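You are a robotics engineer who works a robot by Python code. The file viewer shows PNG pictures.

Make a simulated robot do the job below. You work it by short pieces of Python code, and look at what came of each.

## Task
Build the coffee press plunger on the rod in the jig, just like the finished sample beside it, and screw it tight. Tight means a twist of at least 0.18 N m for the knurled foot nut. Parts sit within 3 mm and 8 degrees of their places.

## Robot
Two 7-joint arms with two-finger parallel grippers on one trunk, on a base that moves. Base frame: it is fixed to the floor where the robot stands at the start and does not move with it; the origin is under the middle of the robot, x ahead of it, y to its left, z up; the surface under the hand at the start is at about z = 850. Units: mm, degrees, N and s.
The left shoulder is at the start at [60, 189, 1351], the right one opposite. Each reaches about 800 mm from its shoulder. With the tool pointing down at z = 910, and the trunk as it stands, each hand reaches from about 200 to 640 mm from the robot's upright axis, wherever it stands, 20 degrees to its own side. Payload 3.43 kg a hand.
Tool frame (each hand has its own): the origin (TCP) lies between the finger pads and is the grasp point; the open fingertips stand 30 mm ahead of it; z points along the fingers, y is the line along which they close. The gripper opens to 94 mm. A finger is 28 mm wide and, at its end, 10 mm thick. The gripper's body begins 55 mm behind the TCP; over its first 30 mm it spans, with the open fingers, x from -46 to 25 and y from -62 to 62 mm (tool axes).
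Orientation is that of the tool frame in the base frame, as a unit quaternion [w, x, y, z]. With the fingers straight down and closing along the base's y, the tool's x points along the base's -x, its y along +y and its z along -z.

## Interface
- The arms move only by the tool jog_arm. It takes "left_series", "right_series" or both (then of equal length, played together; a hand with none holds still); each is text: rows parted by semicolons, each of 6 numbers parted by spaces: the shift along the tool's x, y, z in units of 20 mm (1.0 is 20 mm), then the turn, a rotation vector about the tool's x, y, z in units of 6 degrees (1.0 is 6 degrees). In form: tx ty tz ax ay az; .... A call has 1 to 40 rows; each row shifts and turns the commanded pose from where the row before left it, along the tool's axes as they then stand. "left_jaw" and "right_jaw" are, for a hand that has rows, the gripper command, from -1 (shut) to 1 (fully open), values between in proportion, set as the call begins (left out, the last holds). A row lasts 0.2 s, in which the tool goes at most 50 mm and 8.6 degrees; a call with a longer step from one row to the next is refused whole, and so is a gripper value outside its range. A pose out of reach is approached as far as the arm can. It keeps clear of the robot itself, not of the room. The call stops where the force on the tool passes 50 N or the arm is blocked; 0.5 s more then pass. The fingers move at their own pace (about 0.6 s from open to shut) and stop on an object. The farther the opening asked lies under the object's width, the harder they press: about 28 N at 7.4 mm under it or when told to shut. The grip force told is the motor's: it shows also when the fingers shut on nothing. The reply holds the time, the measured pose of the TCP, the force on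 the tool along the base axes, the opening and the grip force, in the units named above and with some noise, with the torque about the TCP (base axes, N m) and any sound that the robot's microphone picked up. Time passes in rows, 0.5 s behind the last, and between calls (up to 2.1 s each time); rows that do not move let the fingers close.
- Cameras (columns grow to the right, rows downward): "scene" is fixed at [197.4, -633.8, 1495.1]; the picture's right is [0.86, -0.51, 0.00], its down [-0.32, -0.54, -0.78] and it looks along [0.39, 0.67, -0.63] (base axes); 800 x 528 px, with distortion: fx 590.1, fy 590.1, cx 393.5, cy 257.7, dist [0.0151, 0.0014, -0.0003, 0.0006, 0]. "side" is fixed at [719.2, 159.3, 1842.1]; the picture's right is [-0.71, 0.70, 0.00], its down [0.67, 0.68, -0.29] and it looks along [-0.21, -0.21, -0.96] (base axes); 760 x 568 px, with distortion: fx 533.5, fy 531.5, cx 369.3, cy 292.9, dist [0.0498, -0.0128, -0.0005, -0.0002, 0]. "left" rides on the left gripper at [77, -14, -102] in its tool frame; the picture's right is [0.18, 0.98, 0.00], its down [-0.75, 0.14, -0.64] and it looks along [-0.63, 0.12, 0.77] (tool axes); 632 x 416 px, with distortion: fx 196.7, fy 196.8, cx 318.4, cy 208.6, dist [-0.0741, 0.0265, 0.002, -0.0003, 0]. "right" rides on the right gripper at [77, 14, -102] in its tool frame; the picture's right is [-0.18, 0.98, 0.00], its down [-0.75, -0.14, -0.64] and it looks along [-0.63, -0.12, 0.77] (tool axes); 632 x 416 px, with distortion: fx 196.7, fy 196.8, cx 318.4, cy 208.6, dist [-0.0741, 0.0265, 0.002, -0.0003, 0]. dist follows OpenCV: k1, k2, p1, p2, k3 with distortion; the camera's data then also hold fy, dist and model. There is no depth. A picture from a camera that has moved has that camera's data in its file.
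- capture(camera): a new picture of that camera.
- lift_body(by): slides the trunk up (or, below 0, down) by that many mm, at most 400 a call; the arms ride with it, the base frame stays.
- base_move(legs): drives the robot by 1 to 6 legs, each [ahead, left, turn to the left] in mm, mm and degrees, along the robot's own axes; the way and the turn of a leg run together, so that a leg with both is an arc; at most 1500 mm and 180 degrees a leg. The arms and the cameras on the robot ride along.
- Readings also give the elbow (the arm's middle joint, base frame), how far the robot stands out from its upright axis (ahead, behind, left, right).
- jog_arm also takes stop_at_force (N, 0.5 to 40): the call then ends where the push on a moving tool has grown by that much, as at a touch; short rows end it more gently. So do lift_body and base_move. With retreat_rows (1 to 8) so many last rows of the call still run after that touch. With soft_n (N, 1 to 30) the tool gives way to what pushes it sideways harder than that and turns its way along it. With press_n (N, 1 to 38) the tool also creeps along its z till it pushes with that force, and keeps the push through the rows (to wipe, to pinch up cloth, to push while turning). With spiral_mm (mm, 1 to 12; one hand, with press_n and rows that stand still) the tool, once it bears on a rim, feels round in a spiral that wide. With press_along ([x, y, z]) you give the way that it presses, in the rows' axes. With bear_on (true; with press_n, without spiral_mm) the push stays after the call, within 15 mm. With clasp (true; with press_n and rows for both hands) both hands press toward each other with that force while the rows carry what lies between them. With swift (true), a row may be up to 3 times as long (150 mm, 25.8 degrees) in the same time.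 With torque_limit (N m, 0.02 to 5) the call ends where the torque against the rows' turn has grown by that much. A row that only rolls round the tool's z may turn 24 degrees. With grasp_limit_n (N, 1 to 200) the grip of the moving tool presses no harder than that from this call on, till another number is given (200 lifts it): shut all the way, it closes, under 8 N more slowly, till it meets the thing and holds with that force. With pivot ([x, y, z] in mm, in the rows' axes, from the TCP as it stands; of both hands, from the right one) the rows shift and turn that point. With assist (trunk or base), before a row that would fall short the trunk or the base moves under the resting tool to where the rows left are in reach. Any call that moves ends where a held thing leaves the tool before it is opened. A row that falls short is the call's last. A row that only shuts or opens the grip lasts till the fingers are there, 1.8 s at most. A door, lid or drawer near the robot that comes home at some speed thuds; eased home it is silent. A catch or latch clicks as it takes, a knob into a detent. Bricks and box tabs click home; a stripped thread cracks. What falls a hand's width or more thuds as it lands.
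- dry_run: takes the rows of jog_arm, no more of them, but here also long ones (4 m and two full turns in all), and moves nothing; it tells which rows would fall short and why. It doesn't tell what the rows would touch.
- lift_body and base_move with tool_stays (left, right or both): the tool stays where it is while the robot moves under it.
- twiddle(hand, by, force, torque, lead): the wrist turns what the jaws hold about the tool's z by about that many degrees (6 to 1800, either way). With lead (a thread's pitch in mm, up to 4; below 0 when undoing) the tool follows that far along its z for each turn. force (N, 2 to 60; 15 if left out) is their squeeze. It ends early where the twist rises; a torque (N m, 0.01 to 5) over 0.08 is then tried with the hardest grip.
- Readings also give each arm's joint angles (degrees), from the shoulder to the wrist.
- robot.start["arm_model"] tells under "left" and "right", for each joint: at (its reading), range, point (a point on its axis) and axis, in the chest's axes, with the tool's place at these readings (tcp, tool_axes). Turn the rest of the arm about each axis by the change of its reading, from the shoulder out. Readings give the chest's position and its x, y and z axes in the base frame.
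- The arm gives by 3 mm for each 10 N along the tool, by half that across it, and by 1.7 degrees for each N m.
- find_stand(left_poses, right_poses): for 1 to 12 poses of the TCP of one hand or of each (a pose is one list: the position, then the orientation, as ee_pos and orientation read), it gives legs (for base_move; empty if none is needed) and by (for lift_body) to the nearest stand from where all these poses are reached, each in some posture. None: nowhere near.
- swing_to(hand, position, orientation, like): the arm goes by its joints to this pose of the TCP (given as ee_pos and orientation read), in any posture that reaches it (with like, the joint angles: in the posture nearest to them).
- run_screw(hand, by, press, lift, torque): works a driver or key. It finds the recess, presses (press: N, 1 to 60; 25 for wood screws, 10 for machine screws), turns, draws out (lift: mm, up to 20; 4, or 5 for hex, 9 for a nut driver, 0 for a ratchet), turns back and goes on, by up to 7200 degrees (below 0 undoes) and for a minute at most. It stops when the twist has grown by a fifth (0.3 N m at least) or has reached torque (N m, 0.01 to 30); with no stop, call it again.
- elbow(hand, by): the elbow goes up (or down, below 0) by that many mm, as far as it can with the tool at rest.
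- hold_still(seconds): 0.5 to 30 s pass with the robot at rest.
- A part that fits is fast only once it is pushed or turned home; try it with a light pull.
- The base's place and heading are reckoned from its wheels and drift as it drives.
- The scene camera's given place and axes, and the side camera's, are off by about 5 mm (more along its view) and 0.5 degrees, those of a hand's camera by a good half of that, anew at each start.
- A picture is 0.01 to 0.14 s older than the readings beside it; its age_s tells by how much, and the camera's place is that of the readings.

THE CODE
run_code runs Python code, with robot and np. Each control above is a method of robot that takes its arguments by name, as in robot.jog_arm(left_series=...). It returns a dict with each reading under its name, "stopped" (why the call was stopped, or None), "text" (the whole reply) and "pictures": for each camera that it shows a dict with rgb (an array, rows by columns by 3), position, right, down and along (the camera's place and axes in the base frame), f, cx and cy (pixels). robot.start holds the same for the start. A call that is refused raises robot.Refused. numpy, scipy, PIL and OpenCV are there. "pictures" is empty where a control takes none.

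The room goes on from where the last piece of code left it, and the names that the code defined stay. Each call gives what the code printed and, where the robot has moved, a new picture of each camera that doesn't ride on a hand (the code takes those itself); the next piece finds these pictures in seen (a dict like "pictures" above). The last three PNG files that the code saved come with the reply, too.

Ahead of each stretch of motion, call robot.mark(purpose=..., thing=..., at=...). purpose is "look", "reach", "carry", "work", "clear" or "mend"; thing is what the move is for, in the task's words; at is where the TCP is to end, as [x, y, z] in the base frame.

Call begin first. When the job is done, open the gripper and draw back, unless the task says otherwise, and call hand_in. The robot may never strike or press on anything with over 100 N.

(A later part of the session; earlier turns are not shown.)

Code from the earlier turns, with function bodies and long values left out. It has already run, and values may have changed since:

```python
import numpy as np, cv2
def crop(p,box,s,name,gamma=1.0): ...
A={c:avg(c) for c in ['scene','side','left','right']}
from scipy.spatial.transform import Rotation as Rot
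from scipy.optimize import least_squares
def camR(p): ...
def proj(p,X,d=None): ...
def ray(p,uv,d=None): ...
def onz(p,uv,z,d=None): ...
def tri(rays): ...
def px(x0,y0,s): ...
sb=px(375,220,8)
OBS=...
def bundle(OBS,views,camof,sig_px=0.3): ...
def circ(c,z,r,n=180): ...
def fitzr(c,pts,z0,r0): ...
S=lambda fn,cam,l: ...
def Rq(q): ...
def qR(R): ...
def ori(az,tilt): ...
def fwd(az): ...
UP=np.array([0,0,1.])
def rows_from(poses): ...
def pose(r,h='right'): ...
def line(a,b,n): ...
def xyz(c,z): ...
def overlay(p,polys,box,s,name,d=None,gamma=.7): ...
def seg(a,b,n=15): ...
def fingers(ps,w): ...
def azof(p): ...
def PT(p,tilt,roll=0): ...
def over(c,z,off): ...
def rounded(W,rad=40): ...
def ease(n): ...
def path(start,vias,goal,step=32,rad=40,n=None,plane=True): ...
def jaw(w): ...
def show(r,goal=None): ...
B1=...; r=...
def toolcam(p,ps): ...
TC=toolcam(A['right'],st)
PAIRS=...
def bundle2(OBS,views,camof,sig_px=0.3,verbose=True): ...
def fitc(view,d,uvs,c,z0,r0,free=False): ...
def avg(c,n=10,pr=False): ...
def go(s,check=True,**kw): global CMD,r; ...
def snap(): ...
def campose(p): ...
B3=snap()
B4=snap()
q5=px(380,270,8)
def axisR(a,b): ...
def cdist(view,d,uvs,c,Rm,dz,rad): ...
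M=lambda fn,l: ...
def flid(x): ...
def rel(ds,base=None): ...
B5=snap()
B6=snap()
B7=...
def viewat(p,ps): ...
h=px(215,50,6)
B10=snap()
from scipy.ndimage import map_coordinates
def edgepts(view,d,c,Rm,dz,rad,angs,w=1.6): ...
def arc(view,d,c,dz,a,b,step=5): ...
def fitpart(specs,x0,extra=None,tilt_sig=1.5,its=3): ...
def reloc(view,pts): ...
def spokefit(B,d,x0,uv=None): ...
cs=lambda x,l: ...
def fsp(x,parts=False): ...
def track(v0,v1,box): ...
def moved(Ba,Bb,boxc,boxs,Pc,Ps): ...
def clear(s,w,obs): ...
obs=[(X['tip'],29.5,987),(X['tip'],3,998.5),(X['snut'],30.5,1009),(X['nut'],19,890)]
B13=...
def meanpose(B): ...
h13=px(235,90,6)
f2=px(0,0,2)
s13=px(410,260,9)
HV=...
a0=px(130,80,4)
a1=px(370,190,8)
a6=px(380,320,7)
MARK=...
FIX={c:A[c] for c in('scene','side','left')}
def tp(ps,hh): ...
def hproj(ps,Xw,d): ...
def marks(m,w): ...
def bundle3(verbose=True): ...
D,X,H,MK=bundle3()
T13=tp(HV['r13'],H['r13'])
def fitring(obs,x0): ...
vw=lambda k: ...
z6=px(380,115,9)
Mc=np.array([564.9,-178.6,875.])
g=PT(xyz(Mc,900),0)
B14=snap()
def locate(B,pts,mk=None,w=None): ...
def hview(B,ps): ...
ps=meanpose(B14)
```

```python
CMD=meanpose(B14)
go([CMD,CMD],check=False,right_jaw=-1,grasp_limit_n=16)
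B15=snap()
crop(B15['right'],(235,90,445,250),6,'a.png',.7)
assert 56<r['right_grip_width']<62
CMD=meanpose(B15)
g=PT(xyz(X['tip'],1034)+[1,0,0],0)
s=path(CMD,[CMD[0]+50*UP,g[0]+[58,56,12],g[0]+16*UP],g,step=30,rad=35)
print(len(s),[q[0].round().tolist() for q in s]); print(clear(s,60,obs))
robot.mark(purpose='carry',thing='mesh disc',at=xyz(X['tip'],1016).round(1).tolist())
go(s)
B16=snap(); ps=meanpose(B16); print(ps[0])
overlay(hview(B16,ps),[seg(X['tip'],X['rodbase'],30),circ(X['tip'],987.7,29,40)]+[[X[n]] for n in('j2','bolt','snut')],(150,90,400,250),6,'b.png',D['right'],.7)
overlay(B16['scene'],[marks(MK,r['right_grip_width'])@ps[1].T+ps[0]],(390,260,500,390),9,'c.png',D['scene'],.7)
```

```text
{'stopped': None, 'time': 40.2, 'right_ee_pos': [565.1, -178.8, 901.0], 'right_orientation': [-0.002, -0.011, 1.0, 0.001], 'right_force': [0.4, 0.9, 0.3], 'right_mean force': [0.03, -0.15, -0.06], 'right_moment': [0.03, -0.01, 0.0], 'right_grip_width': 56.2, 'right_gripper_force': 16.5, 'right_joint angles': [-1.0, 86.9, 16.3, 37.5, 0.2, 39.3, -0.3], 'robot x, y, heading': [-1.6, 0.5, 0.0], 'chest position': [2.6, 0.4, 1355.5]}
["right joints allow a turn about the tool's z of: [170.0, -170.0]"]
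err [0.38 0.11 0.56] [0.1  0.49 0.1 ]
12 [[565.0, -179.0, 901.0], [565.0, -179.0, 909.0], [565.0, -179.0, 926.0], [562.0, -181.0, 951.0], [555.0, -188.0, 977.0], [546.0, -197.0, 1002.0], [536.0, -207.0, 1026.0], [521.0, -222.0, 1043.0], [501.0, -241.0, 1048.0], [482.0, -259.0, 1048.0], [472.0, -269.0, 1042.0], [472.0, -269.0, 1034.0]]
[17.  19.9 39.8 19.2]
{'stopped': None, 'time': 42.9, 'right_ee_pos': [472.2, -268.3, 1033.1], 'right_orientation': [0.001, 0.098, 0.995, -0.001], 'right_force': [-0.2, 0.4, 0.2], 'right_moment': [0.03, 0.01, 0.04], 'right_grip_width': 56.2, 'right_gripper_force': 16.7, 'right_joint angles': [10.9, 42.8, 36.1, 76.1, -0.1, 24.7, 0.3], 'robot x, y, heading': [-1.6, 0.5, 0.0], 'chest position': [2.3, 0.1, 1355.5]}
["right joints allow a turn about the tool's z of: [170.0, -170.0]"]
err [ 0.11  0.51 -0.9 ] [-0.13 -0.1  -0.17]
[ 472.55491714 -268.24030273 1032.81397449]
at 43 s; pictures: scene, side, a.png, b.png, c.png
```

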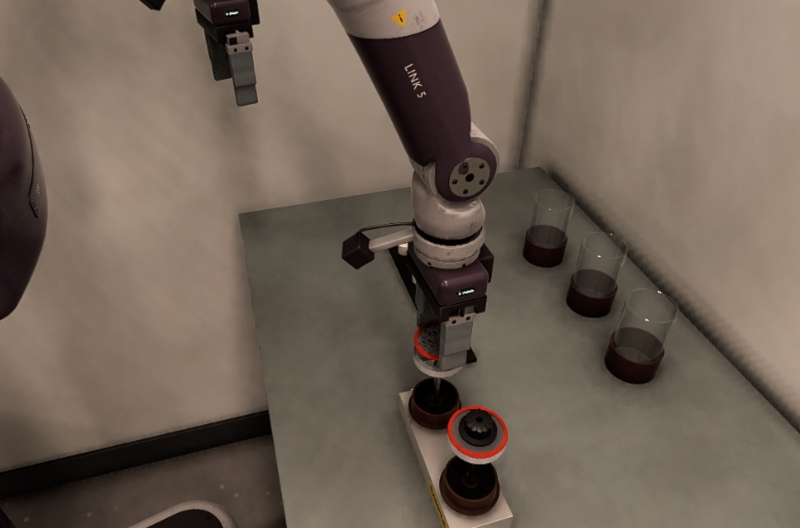

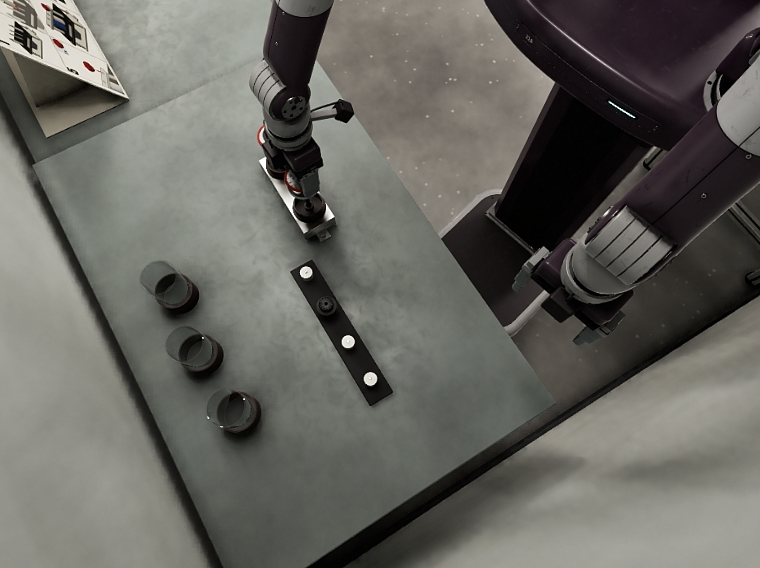

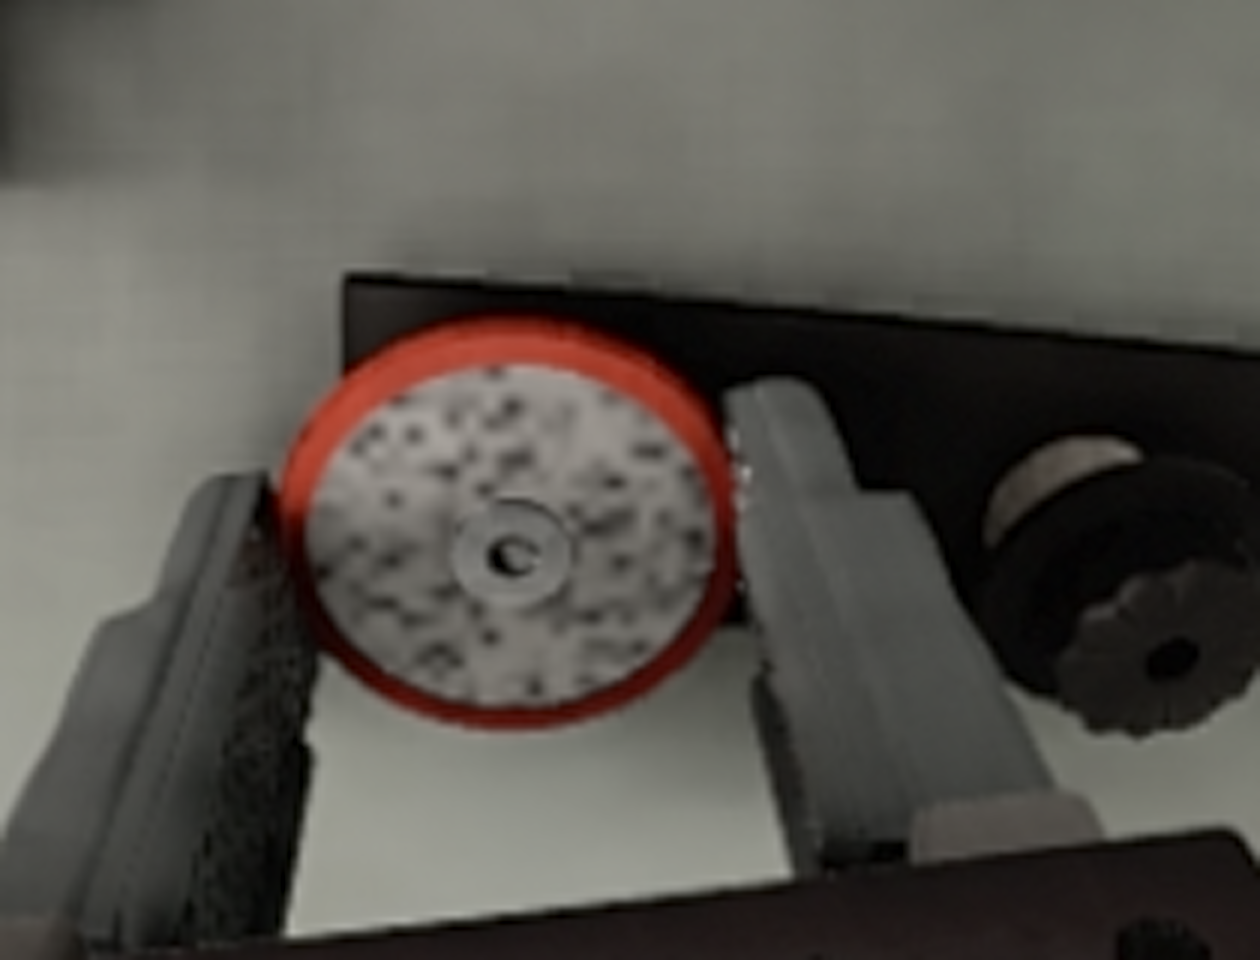

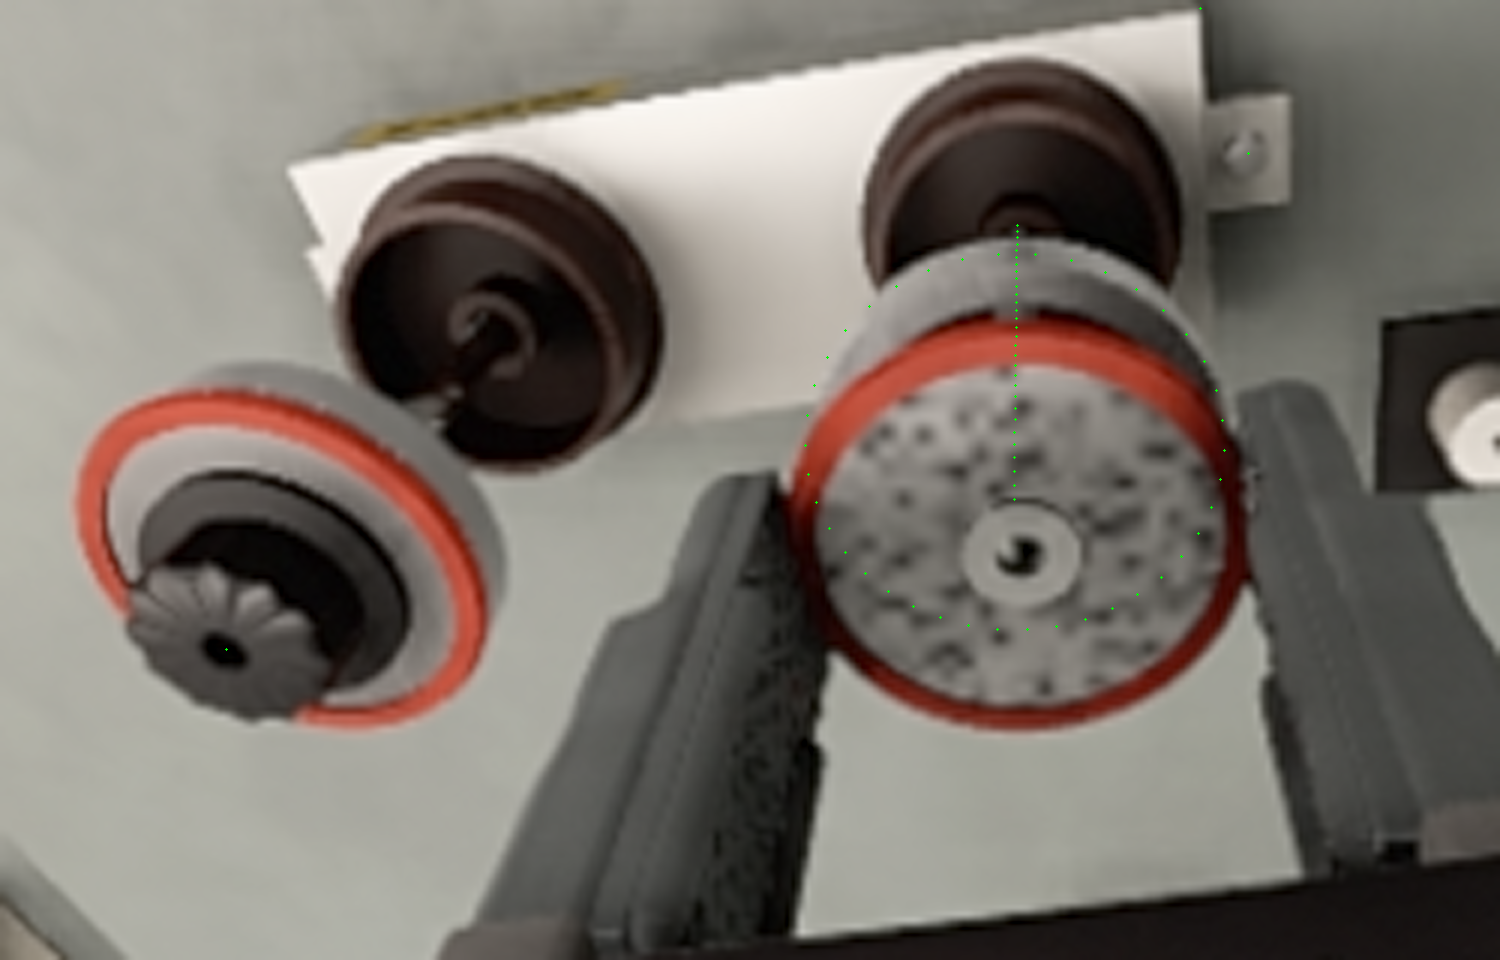

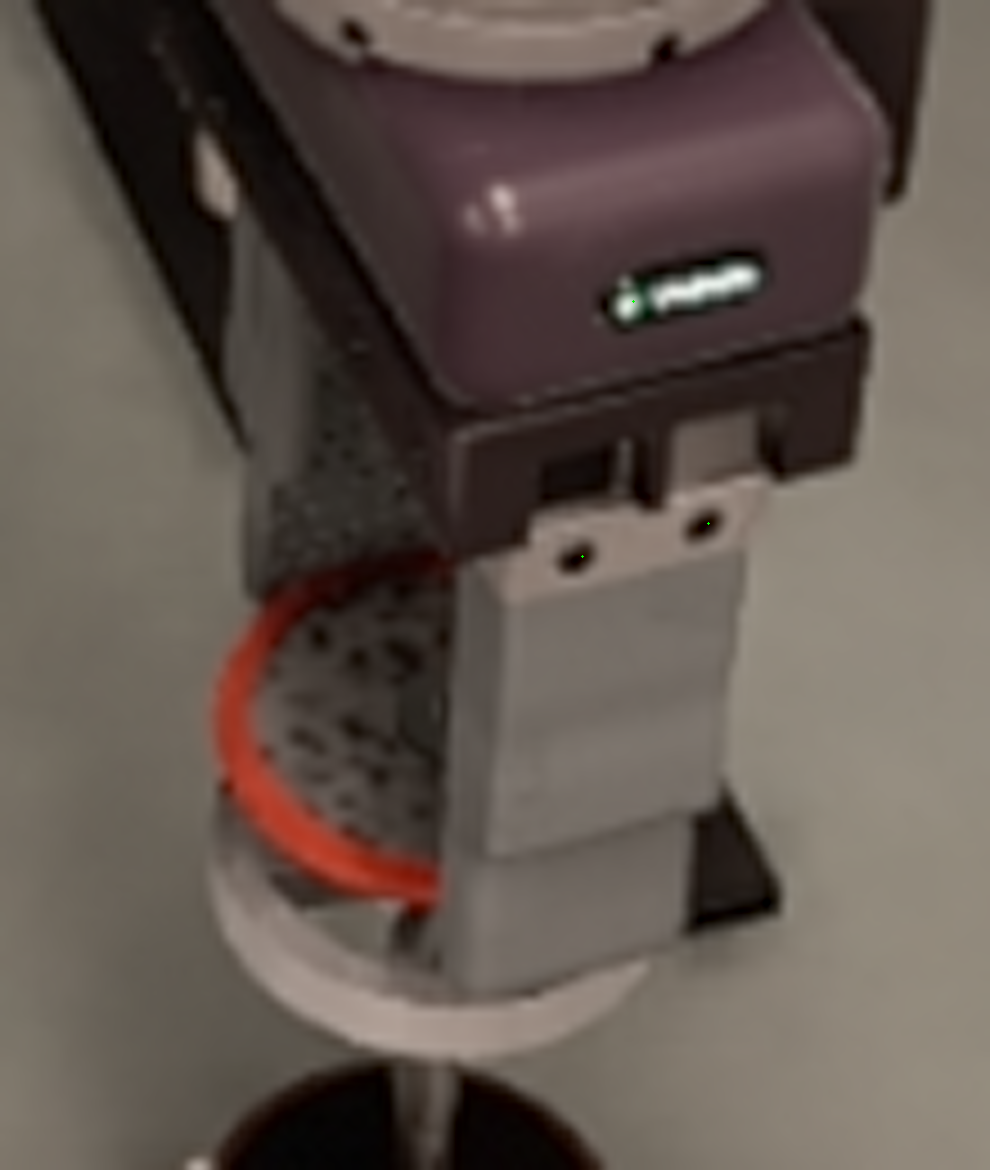

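```python
h16=px(150,90,6); s16=px(390,260,9)
T14=locate(B14,[(X['mesh'],h13(514,555)),(X['nut'],h13(1166,657))],np.array([s13(629,393),s13(618,626),s13(701,586)]),74)
print('mesh in tool',T14[1].T@(Mc-T14[0]))
HV['r16']=meanpose(B16); HV['r14']=meanpose(B14)
OBS['mesh']['r14']=h13(514,555); OBS['nut']['r14']=h13(1166,657); MARK['r14']=(74,s13(629,393),s13(618,626),s13(701,586))
OBS['j2']['r16']=h16(1200,10); OBS['bolt']['r16']=h16(1245,152); OBS['snut']['r16']=h16(225,650); OBS['slidhub']['r16']=h16(492,331)
MARK['r16']=(56.2,s16(627,304),s16(576,557),s16(704,525))
D,X,H,MK=bundle3()
for n in('tip','shoulder','nut'): print(n,X[n].round(2))
T16=tp(HV['r16'],H['r16']); print(T16[0].round(2))
hole_t=onz(TC,h16(1021,554),24.6,D['right']); print('hole in tool',hole_t.round(2))
hw=T16[0]+T16[1]@hole_t; print('hole',hw.round(2),'needed',(X['tip']-hw).round(2))
xm=fitring([(vw('r16'),D['right'],M(h16,[(1020,315),(791,520),(1020,731),(870,380),(1170,372),(880,690),(1170,683)]),1),
(A['scene'],D['scene'],M(s16,[(213,720),(260,610),(400,551),(260,835),(400,903)]),1)],np.r_[hw,28,2])
```

```text
tool [ 564.54 -178.93  900.63] [-0.18 -0.03  0.19  0.07  0.07 -0.16] [ 0.  -0.4 -0.   0.3  0.1  0.2 -0.1 -0.  -0.   0. ]
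mesh in tool [-0.27841269  0.29044572 25.62675896]
scene max px 0.45 [ 2.16  2.16  0.77 -0.09 -0.21 -0.12]
side max px 0.33 [-1.63 -1.34  1.74  0.33 -0.28  0.03]
left max px 0.62 [-2.54 -0.59 -2.95  0.05 -0.16 -0.13]
right max px 0.73 [ 0.25  1.07 -0.04  0.03 -0.   -0.03]
r1 max px 0.13 [-0.36 -0.11 -0.08  0.11  0.06 -0.02]
r3 max px 0.06 [ 0.26 -0.17  0.44  0.03 -0.02 -0.03]
r4 max px 0.2 [-0.71  0.03  0.53 -0.13  0.04  0.14]
r5 max px 0.29 [-0.5   0.01  0.07  0.05  0.13  0.23]
r6 max px 0.27 [-0.06  0.23 -0.26  0.1  -0.09 -0.15]
r7 max px 0.15 [ 0.43  0.   -0.07 -0.04 -0.05 -0.02]
r10 max px 0.56 [ 0.46 -0.47  0.33  0.05 -0.02 -0.06]
r13 max px 0.2 [ 0.53  0.13 -1.   -0.07  0.    0.06]
r16 max px 0.18 [-0.29  0.13 -0.06  0.01 -0.15  0.12]
r14 max px 0.31 [-0.03 -0.02  0.12  0.04  0.05 -0.12]
 mark right [-0.1 -0.1 -0.   0.3  0.1 -0.1]
 mark r1 [-0.2 -0.1  0.1 -0.1  0.   0.2]
 mark r4 [ 0.  -0.  -0.  -0.  -0.  -0.1]
 mark r6 [ 0.2  0.1 -0.  -0.  -0.2 -0. ]
 mark r10 [ 0.   0.1 -0.   0.  -0.2  0. ]
 mark r13 [-0.1 -0.1 -0.1  0.1  0.1 -0.1]
 mark r14 [ 0.   0.1 -0.1 -0.  -0.  -0. ]
 mark r16 [ 0.  -0.1  0.2  0.  -0.1 -0. ]
right [-1.   -0.26 -1.43 -0.22 -0.38 -0.12] marks [  6.4 -48.4 -89.2   7.5  15.9 -48.3]
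tip [ 471.17 -268.86  998.05]
shoulder [ 471.39 -268.71  978.47]
nut [ 584.09 -100.87  890.18]
[ 472.27 -268.11 1032.75]
hole in tool [-0.74 -0.21 24.6 ]
hole [ 473.1  -268.5  1008.16] needed [ -1.92  -0.35 -10.11]
[ 471.4  -267.73 1007.92   22.54    6.37] [ 1.1  0.1  0.1 -1.  -0.4  0.4  0.   0.2  0.1 -0.6  0.3 -0.4]
at 43 s; pictures: none, as the robot has not moved
```

```python
def ringfit(B,ps,x0,sa_):
    hv=hview(B,ps); cvw=dict(B['scene'])
    for v in(hv,cvw): v['ch']=v['rgbf'][...,1]
    az=azof(x0)
    angH=list(az+np.arange(-55,56,6))+list(az+np.arange(105,150,6))+list(az+np.arange(215,260,6))
    x=np.array(x0,float)
    for it in range(3):
        eh=edgepts(hv,D['right'],x,np.eye(3),0,30.1,angH); ec=edgepts(cvw,D['scene'],x,np.eye(3),0,30.2,sa_)
        f=lambda x:np.r_[np.array(cdist(hv,D['right'],eh,x,np.eye(3),0,28))-2*196.7/np.linalg.norm(x-hv['position']),np.array(cdist(cvw,D['scene'],ec,x,np.eye(3),0,28))-2*590/np.linalg.norm(x-cvw['position']),(x[2]-ps[0][2]+25.5)*1.5]
        s=least_squares(f,x,loss='soft_l1',f_scale=.3); x=s.x
    print(x.round(2),len(eh),len(ec),s.fun.round(1)); return x
sa_=arc(B16['scene'],D['scene'],hw,0,s16(245,625),s16(216,760))+arc(B16['scene'],D['scene'],hw,0,s16(250,825),s16(390,900))
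xm=ringfit(B16,T16,hw-[0,0,1],sa_); print('needed',(X['tip']-xm).round(2))
overlay(B16['scene'],[circ(xm,xm[2],30,60),circ(X['tip'],988,29,60),circ(X['tip'],978.7,29,60)],(405,310,475,385),14,'c.png',D['scene'],.7)
overlay(B16['side'],[circ(xm,xm[2],30,60),circ(X['tip'],988,29,60)],(275,155,325,205),20,'b.png',D['side'],.7)
```

```text
[ 472.59 -268.27 1007.3 ] 31 14 [-0.1  0.   0.2  0.1  0.1  0.1  0.3  0.1  0.1  0.3  0.2 -0.   0.  -0.2
 -0.3 -0.4 -0.3 -0.3 -0.3 -0.5 -0.3  0.1 -0.6  1.3 -0.2 -0.   0.1 -0.3
 -0.1 -0.7 -1.2  0.   0.1  0.2  0.6  0.1  0.1  0.2 -0.   1.5  0.9 -0.5
 -0.5  0.7 -0.4  0.1]
needed [-1.41 -0.59 -9.25]
at 43 s; pictures: c.png, b.png
```

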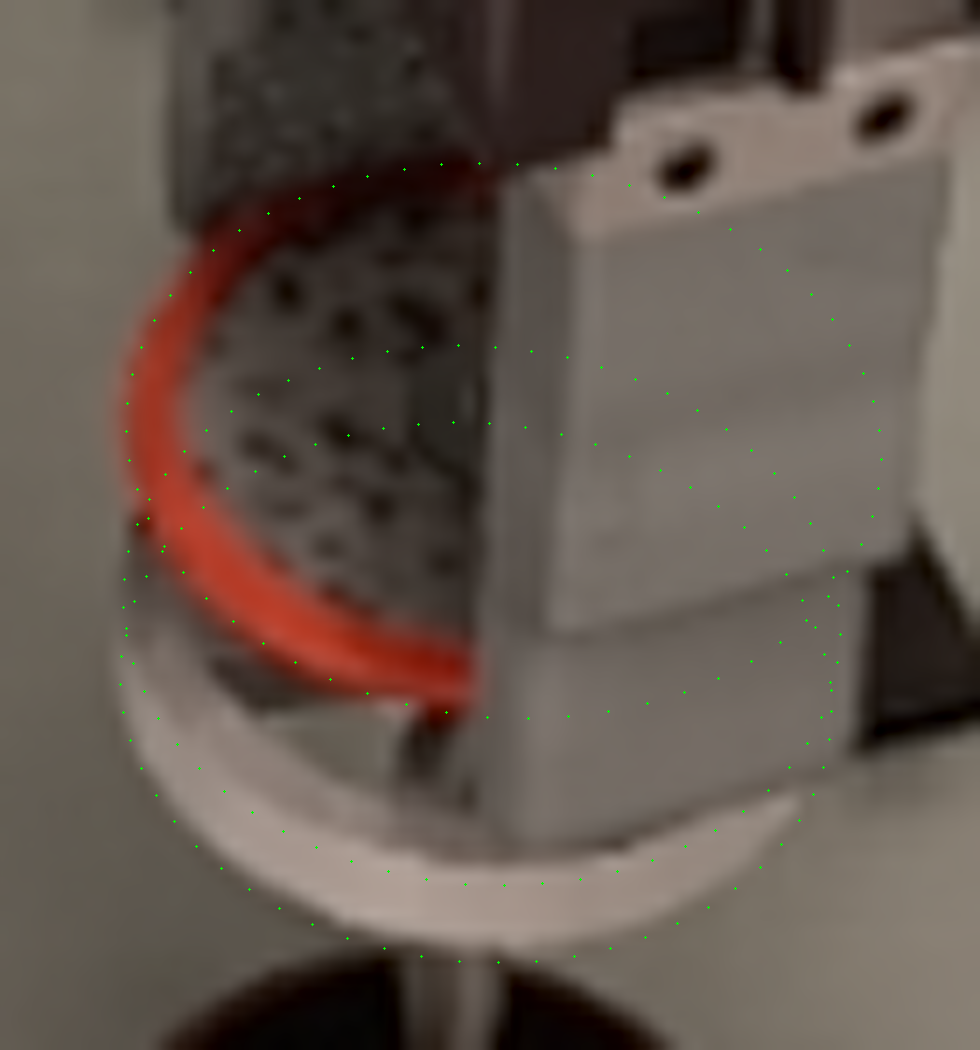

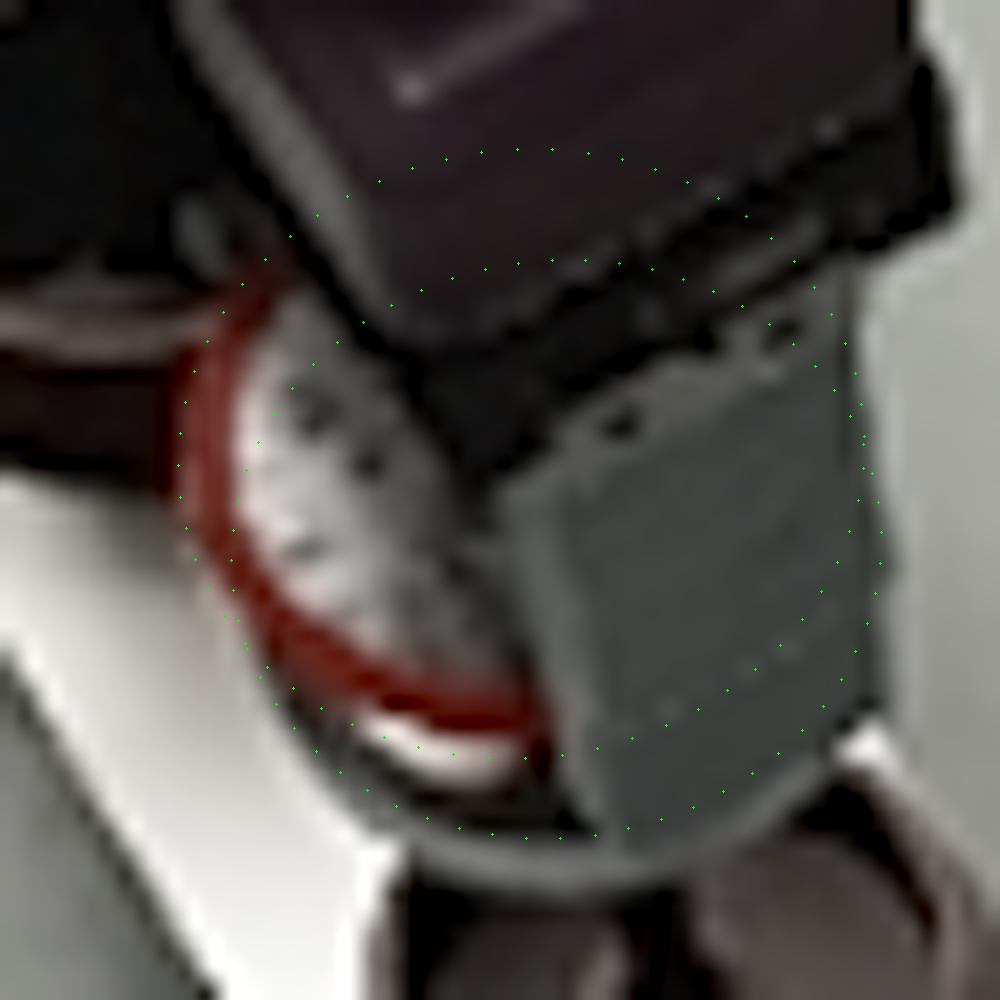

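```python
CMD=T16
go(rel([(-.9,-.3,-2.5),(-1.3,-.4,-5)]))
B17=snap()
def relocate(Ba,Ta,Bb,names=('j2','bolt','snut','slidhub'),w=56.2):
    pts=[]
    for n in names:
        u=hproj(Ta,X[n],D['right'])[0]; i,j=np.round(u).astype(int)
        pts.append((X[n],u+track(Ba['right'],Bb['right'],(i-7,j-7,i+8,j+8))))
    mk=proj(FIX['scene'],marks(MK,w)@Ta[1].T+Ta[0],D['scene']); out=[]
    for u in mk:
        i,j=np.round(u).astype(int); out.append(u+track(Ba['scene'],Bb['scene'],(i-8,j-8,i+9,j+9)))
    return locate(Bb,pts,np.array(out),w)
T17=relocate(B16,T16,B17)
mt=T16[1].T@(xm-T16[0]); print('needed',(X['tip']-T17[0]-T17[1]@mt).round(2))
overlay(hview(B17,T17),[[X['tip']]],(295,160,345,205),20,'a.png',D['right'],.7)
```

```text
{'stopped': None, 'time': 43.5, 'right_ee_pos': [469.0, -269.4, 1028.4], 'right_orientation': [0.001, 0.098, 0.995, -0.001], 'right_force': [-0.3, 0.4, 0.2], 'right_moment': [-0.02, 0.01, -0.03], 'right_grip_width': 56.2, 'right_gripper_force': 17.0, 'right_joint angles': [11.1, 43.1, 36.3, 76.1, 0.0, 24.1, 0.0], 'robot x, y, heading': [-1.6, 0.5, 0.0], 'chest position': [2.2, -0.1, 1355.5]}
["right joints allow a turn about the tool's z of: [170.0, -170.0]"]
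err [-1.97 -0.89  0.65] [-0.01  0.23 -0.21]
tool [ 473.02 -270.02 1023.87] [ 3.63 -0.18 -4.49 -2.27  0.   -1.13] [ 4.8 -4.  -9.6  4.6 -0.2  0.2  3.2 -1.  -0.5 -0.3  0.3  0.6  0.3  0.9]
needed [-2.07  2.32 -0.4 ]
at 44 s; pictures: scene, side, a.png
```

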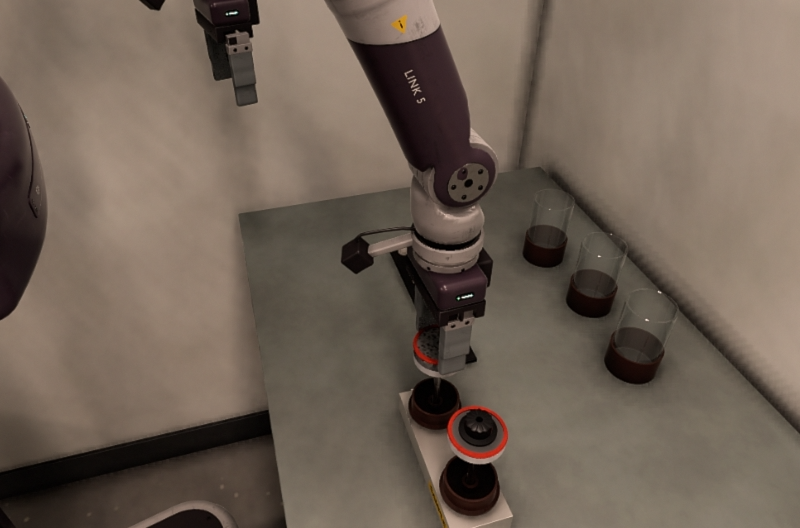

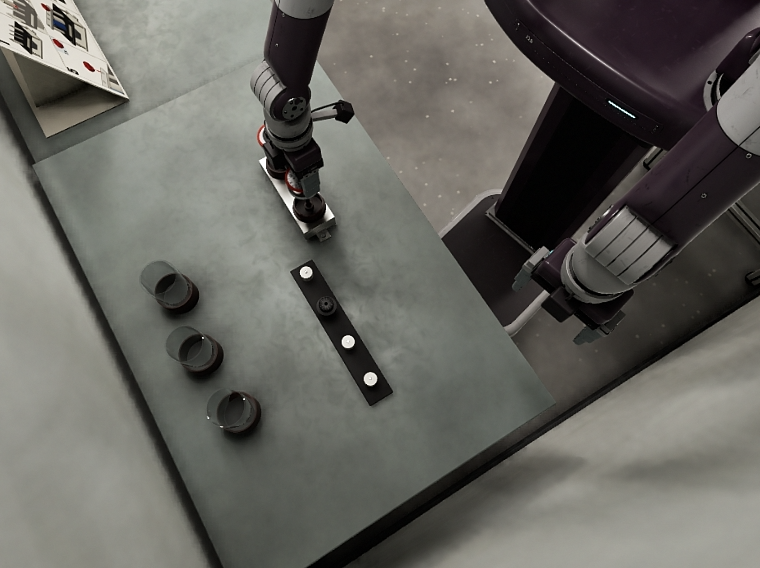

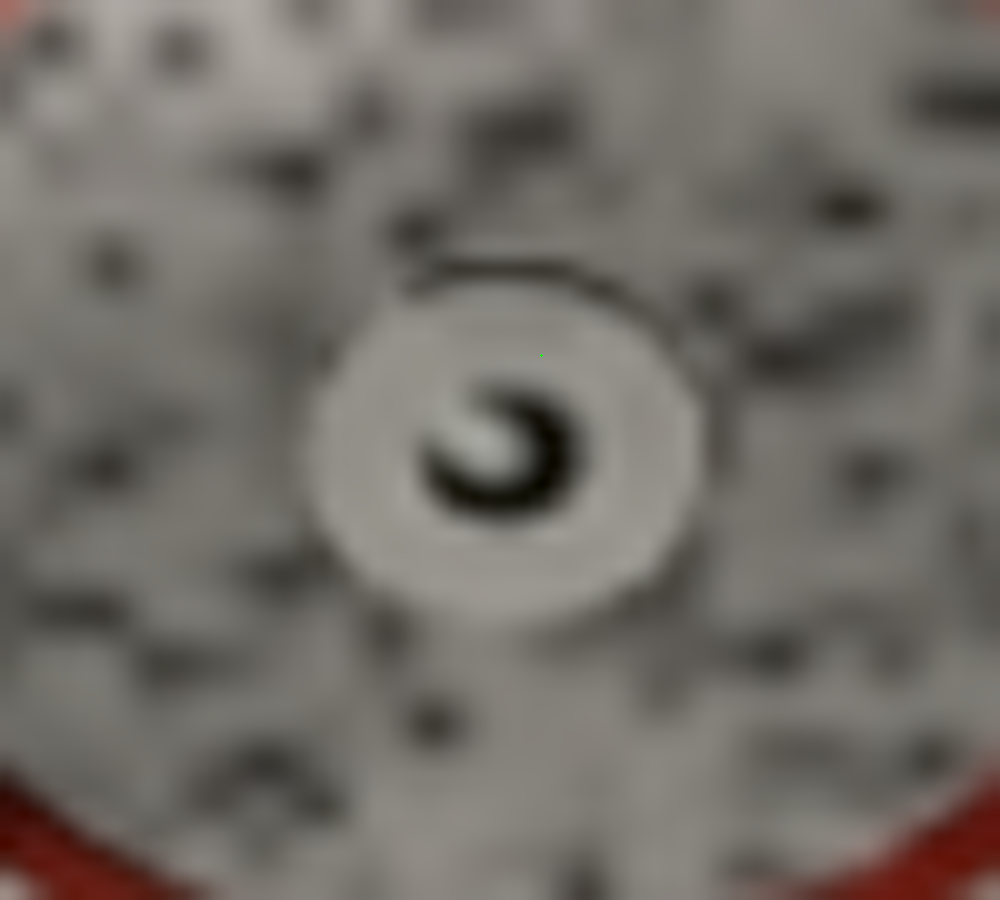

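```python
def track(v0,v1,box,guess=(0,0),m=4):
    a=v0['rgbf'].mean(2).astype(np.float32); b=v1['rgbf'].mean(2).astype(np.float32); gx,gy=np.round(guess).astype(int)
    T=a[box[1]:box[3],box[0]:box[2]]
    Rr=cv2.matchTemplate(b[box[1]+gy-m:box[3]+gy+m,box[0]+gx-m:box[2]+gx+m],T,cv2.TM_CCOEFF_NORMED); i=np.unravel_index(Rr.argmax(),Rr.shape)
    yy,xx=np.mgrid[0:box[3]-box[1],0:box[2]-box[0]]
    sub=b[box[1]+gy-m-4:box[3]+gy+m+4,box[0]+gx-m-4:box[2]+gx+m+4].astype(float)
    f=lambda x:(map_coordinates(sub,[yy+x[1]+m+4,xx+x[0]+m+4],order=3)*x[2]-T).ravel()
    s=least_squares(f,[i[1]-m+.01,i[0]-m+.01,1],loss='soft_l1',f_scale=5); return s.x[:2]+[gx,gy]
def relocate(Ba,Ta,Bb,names=('j2','bolt','snut','slidhub'),w=56.2):
    pts=[]; Tb=meanpose(Bb)
    for n in names:
        u=hproj(Ta,X[n],D['right'])[0]; i,j=np.round(u).astype(int)
        pts.append((X[n],u+track(Ba['right'],Bb['right'],(i-7,j-7,i+8,j+8),hproj(Tb,X[n],D['right'])[0]-u)))
    mk,mb=[proj(FIX['scene'],marks(MK,w)@T[1].T+T[0],D['scene']) for T in(Ta,Tb)]; out=[]
    for u,ub in zip(mk,mb):
        i,j=np.round(u).astype(int); out.append(u+track(Ba['scene'],Bb['scene'],(i-7,j-7,i+7,j+8),ub-u))
    return locate(Bb,pts,np.array(out),w)
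T17=relocate(B16,T16,B17)
print('needed',(X['tip']-T17[0]-T17[1]@mt).round(2))
overlay(hview(B17,T17),[[X['tip']],circ(X['tip'],998.3,2.5,30)],(295,160,345,205),20,'a.png',D['right'],.7)
overlay(hview(B16,T16),[[X['tip']],circ(X['tip'],998.3,2.5,30)],(295,160,345,205),20,'b.png',D['right'],.7)
overlay(hview(B5,tp(HV['r5'],H['r5'])),[[X['tip']],circ(X['tip'],998.3,2.5,30),circ(X['tip'],978.5,4,30)],(300,180,345,232),20,'c.png',D['right'],1)
```

```text
tool [ 470.4  -269.48 1028.85] [ 1.01  0.37  0.49 -0.02 -0.15  0.16] [-0.   0.1 -0.  -0.1 -0.1  0.1  0.2  0.1  0.1 -0.  -0.  -0.  -0.   0.1]
needed [ 0.47  0.77 -5.35]
at 44 s; pictures: a.png, b.png, c.png
```

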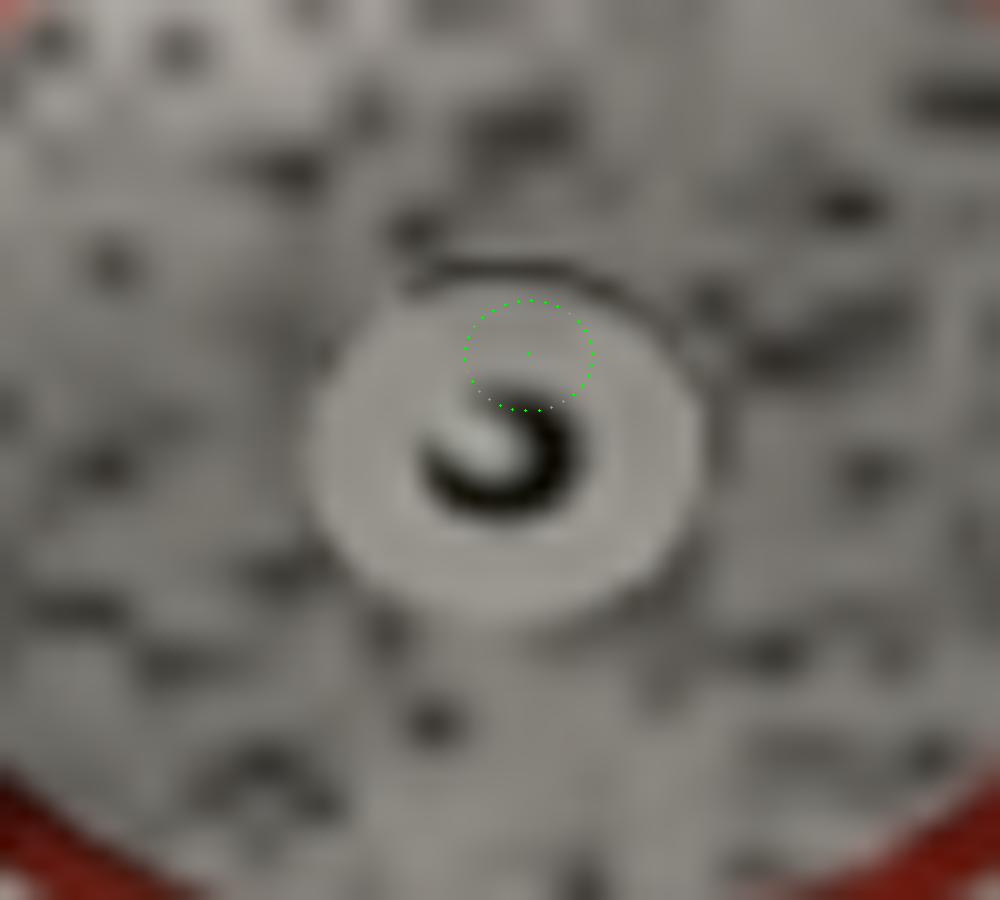

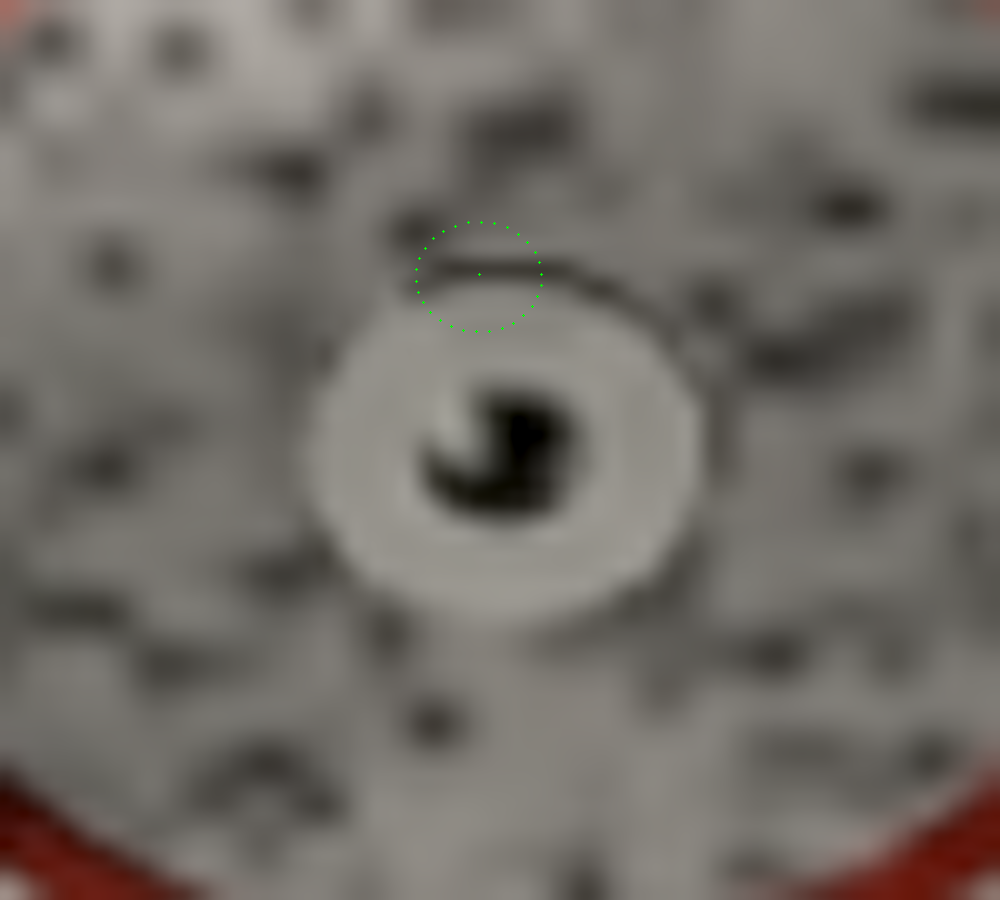

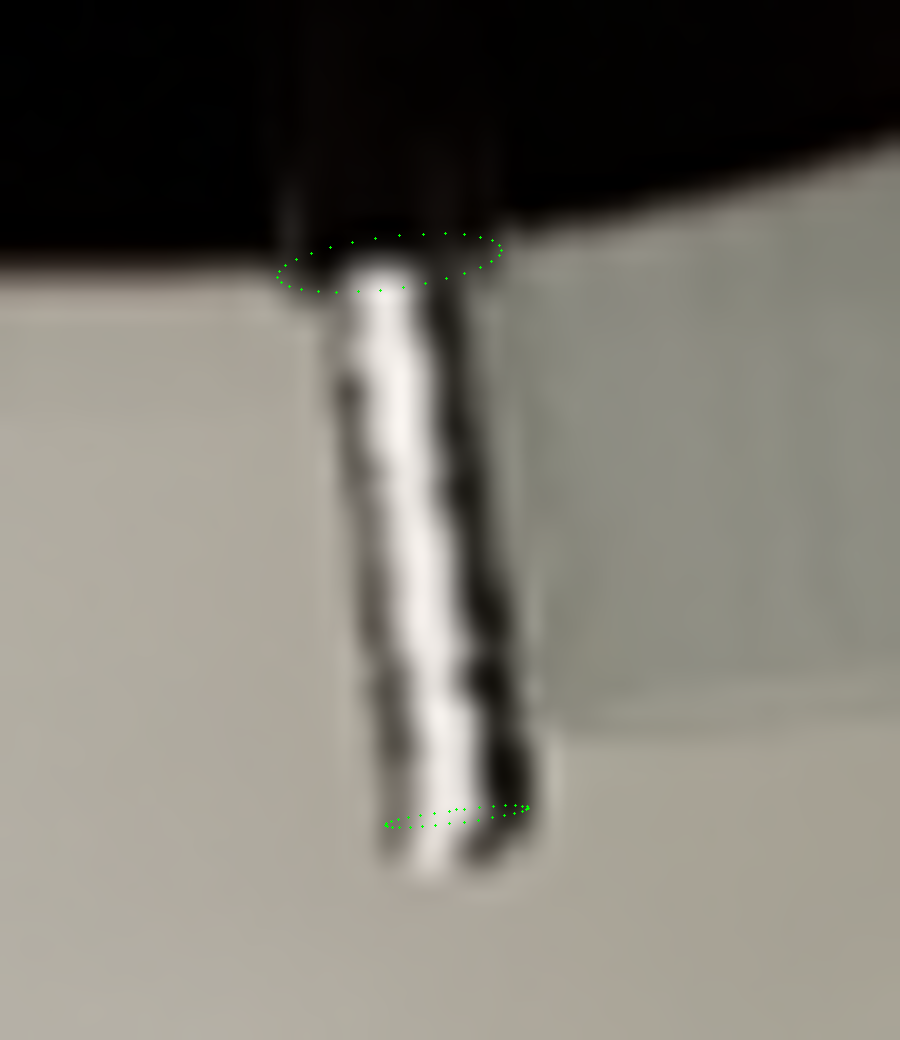

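```python
CMD=T17
go(rel([(.4,.6,-.6)]+[(.4,.6,-z) for z in (1.5,2.5,3.5,4.5,6,7.5,9,10,11,12,12.8)]),stop_at_force=2.2)
B18=snap()
T18=relocate(B17,T17,B18)
print('needed',(X['tip']-T18[0]-T18[1]@mt).round(2))
overlay(hview(B18,T18),[[X['tip']+2*UP]],(250,115,390,225),9,'a.png',D['right'],.7)
crop(B18['scene'],(405,310,475,385),14,'c.png',.7)
```

```text
{'stopped': "stopped in row 10 (right hand): the force on the tool changed by as much as was asked; the commanded pose now lies on the row's line, as far along as the tool got", 'time': 46.1, 'right_ee_pos': [470.9, -268.6, 1018.8], 'right_orientation': [0.001, 0.098, 0.995, -0.001], 'right_force': [0.1, 0.2, 1.5], 'right_moment': [-0.01, -0.01, 0.03], 'right_grip_width': 56.2, 'right_gripper_force': 16.6, 'right_joint angles': [10.8, 44.9, 36.4, 74.9, -0.1, 23.5, 0.3], 'robot x, y, heading': [-1.6, 0.5, 0.0], 'chest position': [2.7, 0.2, 1356.1]}
["right joints allow a turn about the tool's z of: [170.0, -170.0]", "stopped in row 10 (right hand): the force on the tool changed by as much as was asked; the commanded pose now lies on the row's line, as far along as the tool got"]
err [0.1  0.28 2.75] [-0.01  0.2  -0.24]
tool [ 471.53 -267.64 1018.97] [ 0.38  0.53 -0.15 -0.02 -0.09  0.1 ] [ 0.2  0.1 -0.1 -0.2  0.1  0.2 -0.1  0.1  0.1 -0.   0.  -0.1  0.1 -0.1]
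needed [-0.65 -1.04  4.53]
at 46 s; pictures: scene, side, a.png, c.png
```

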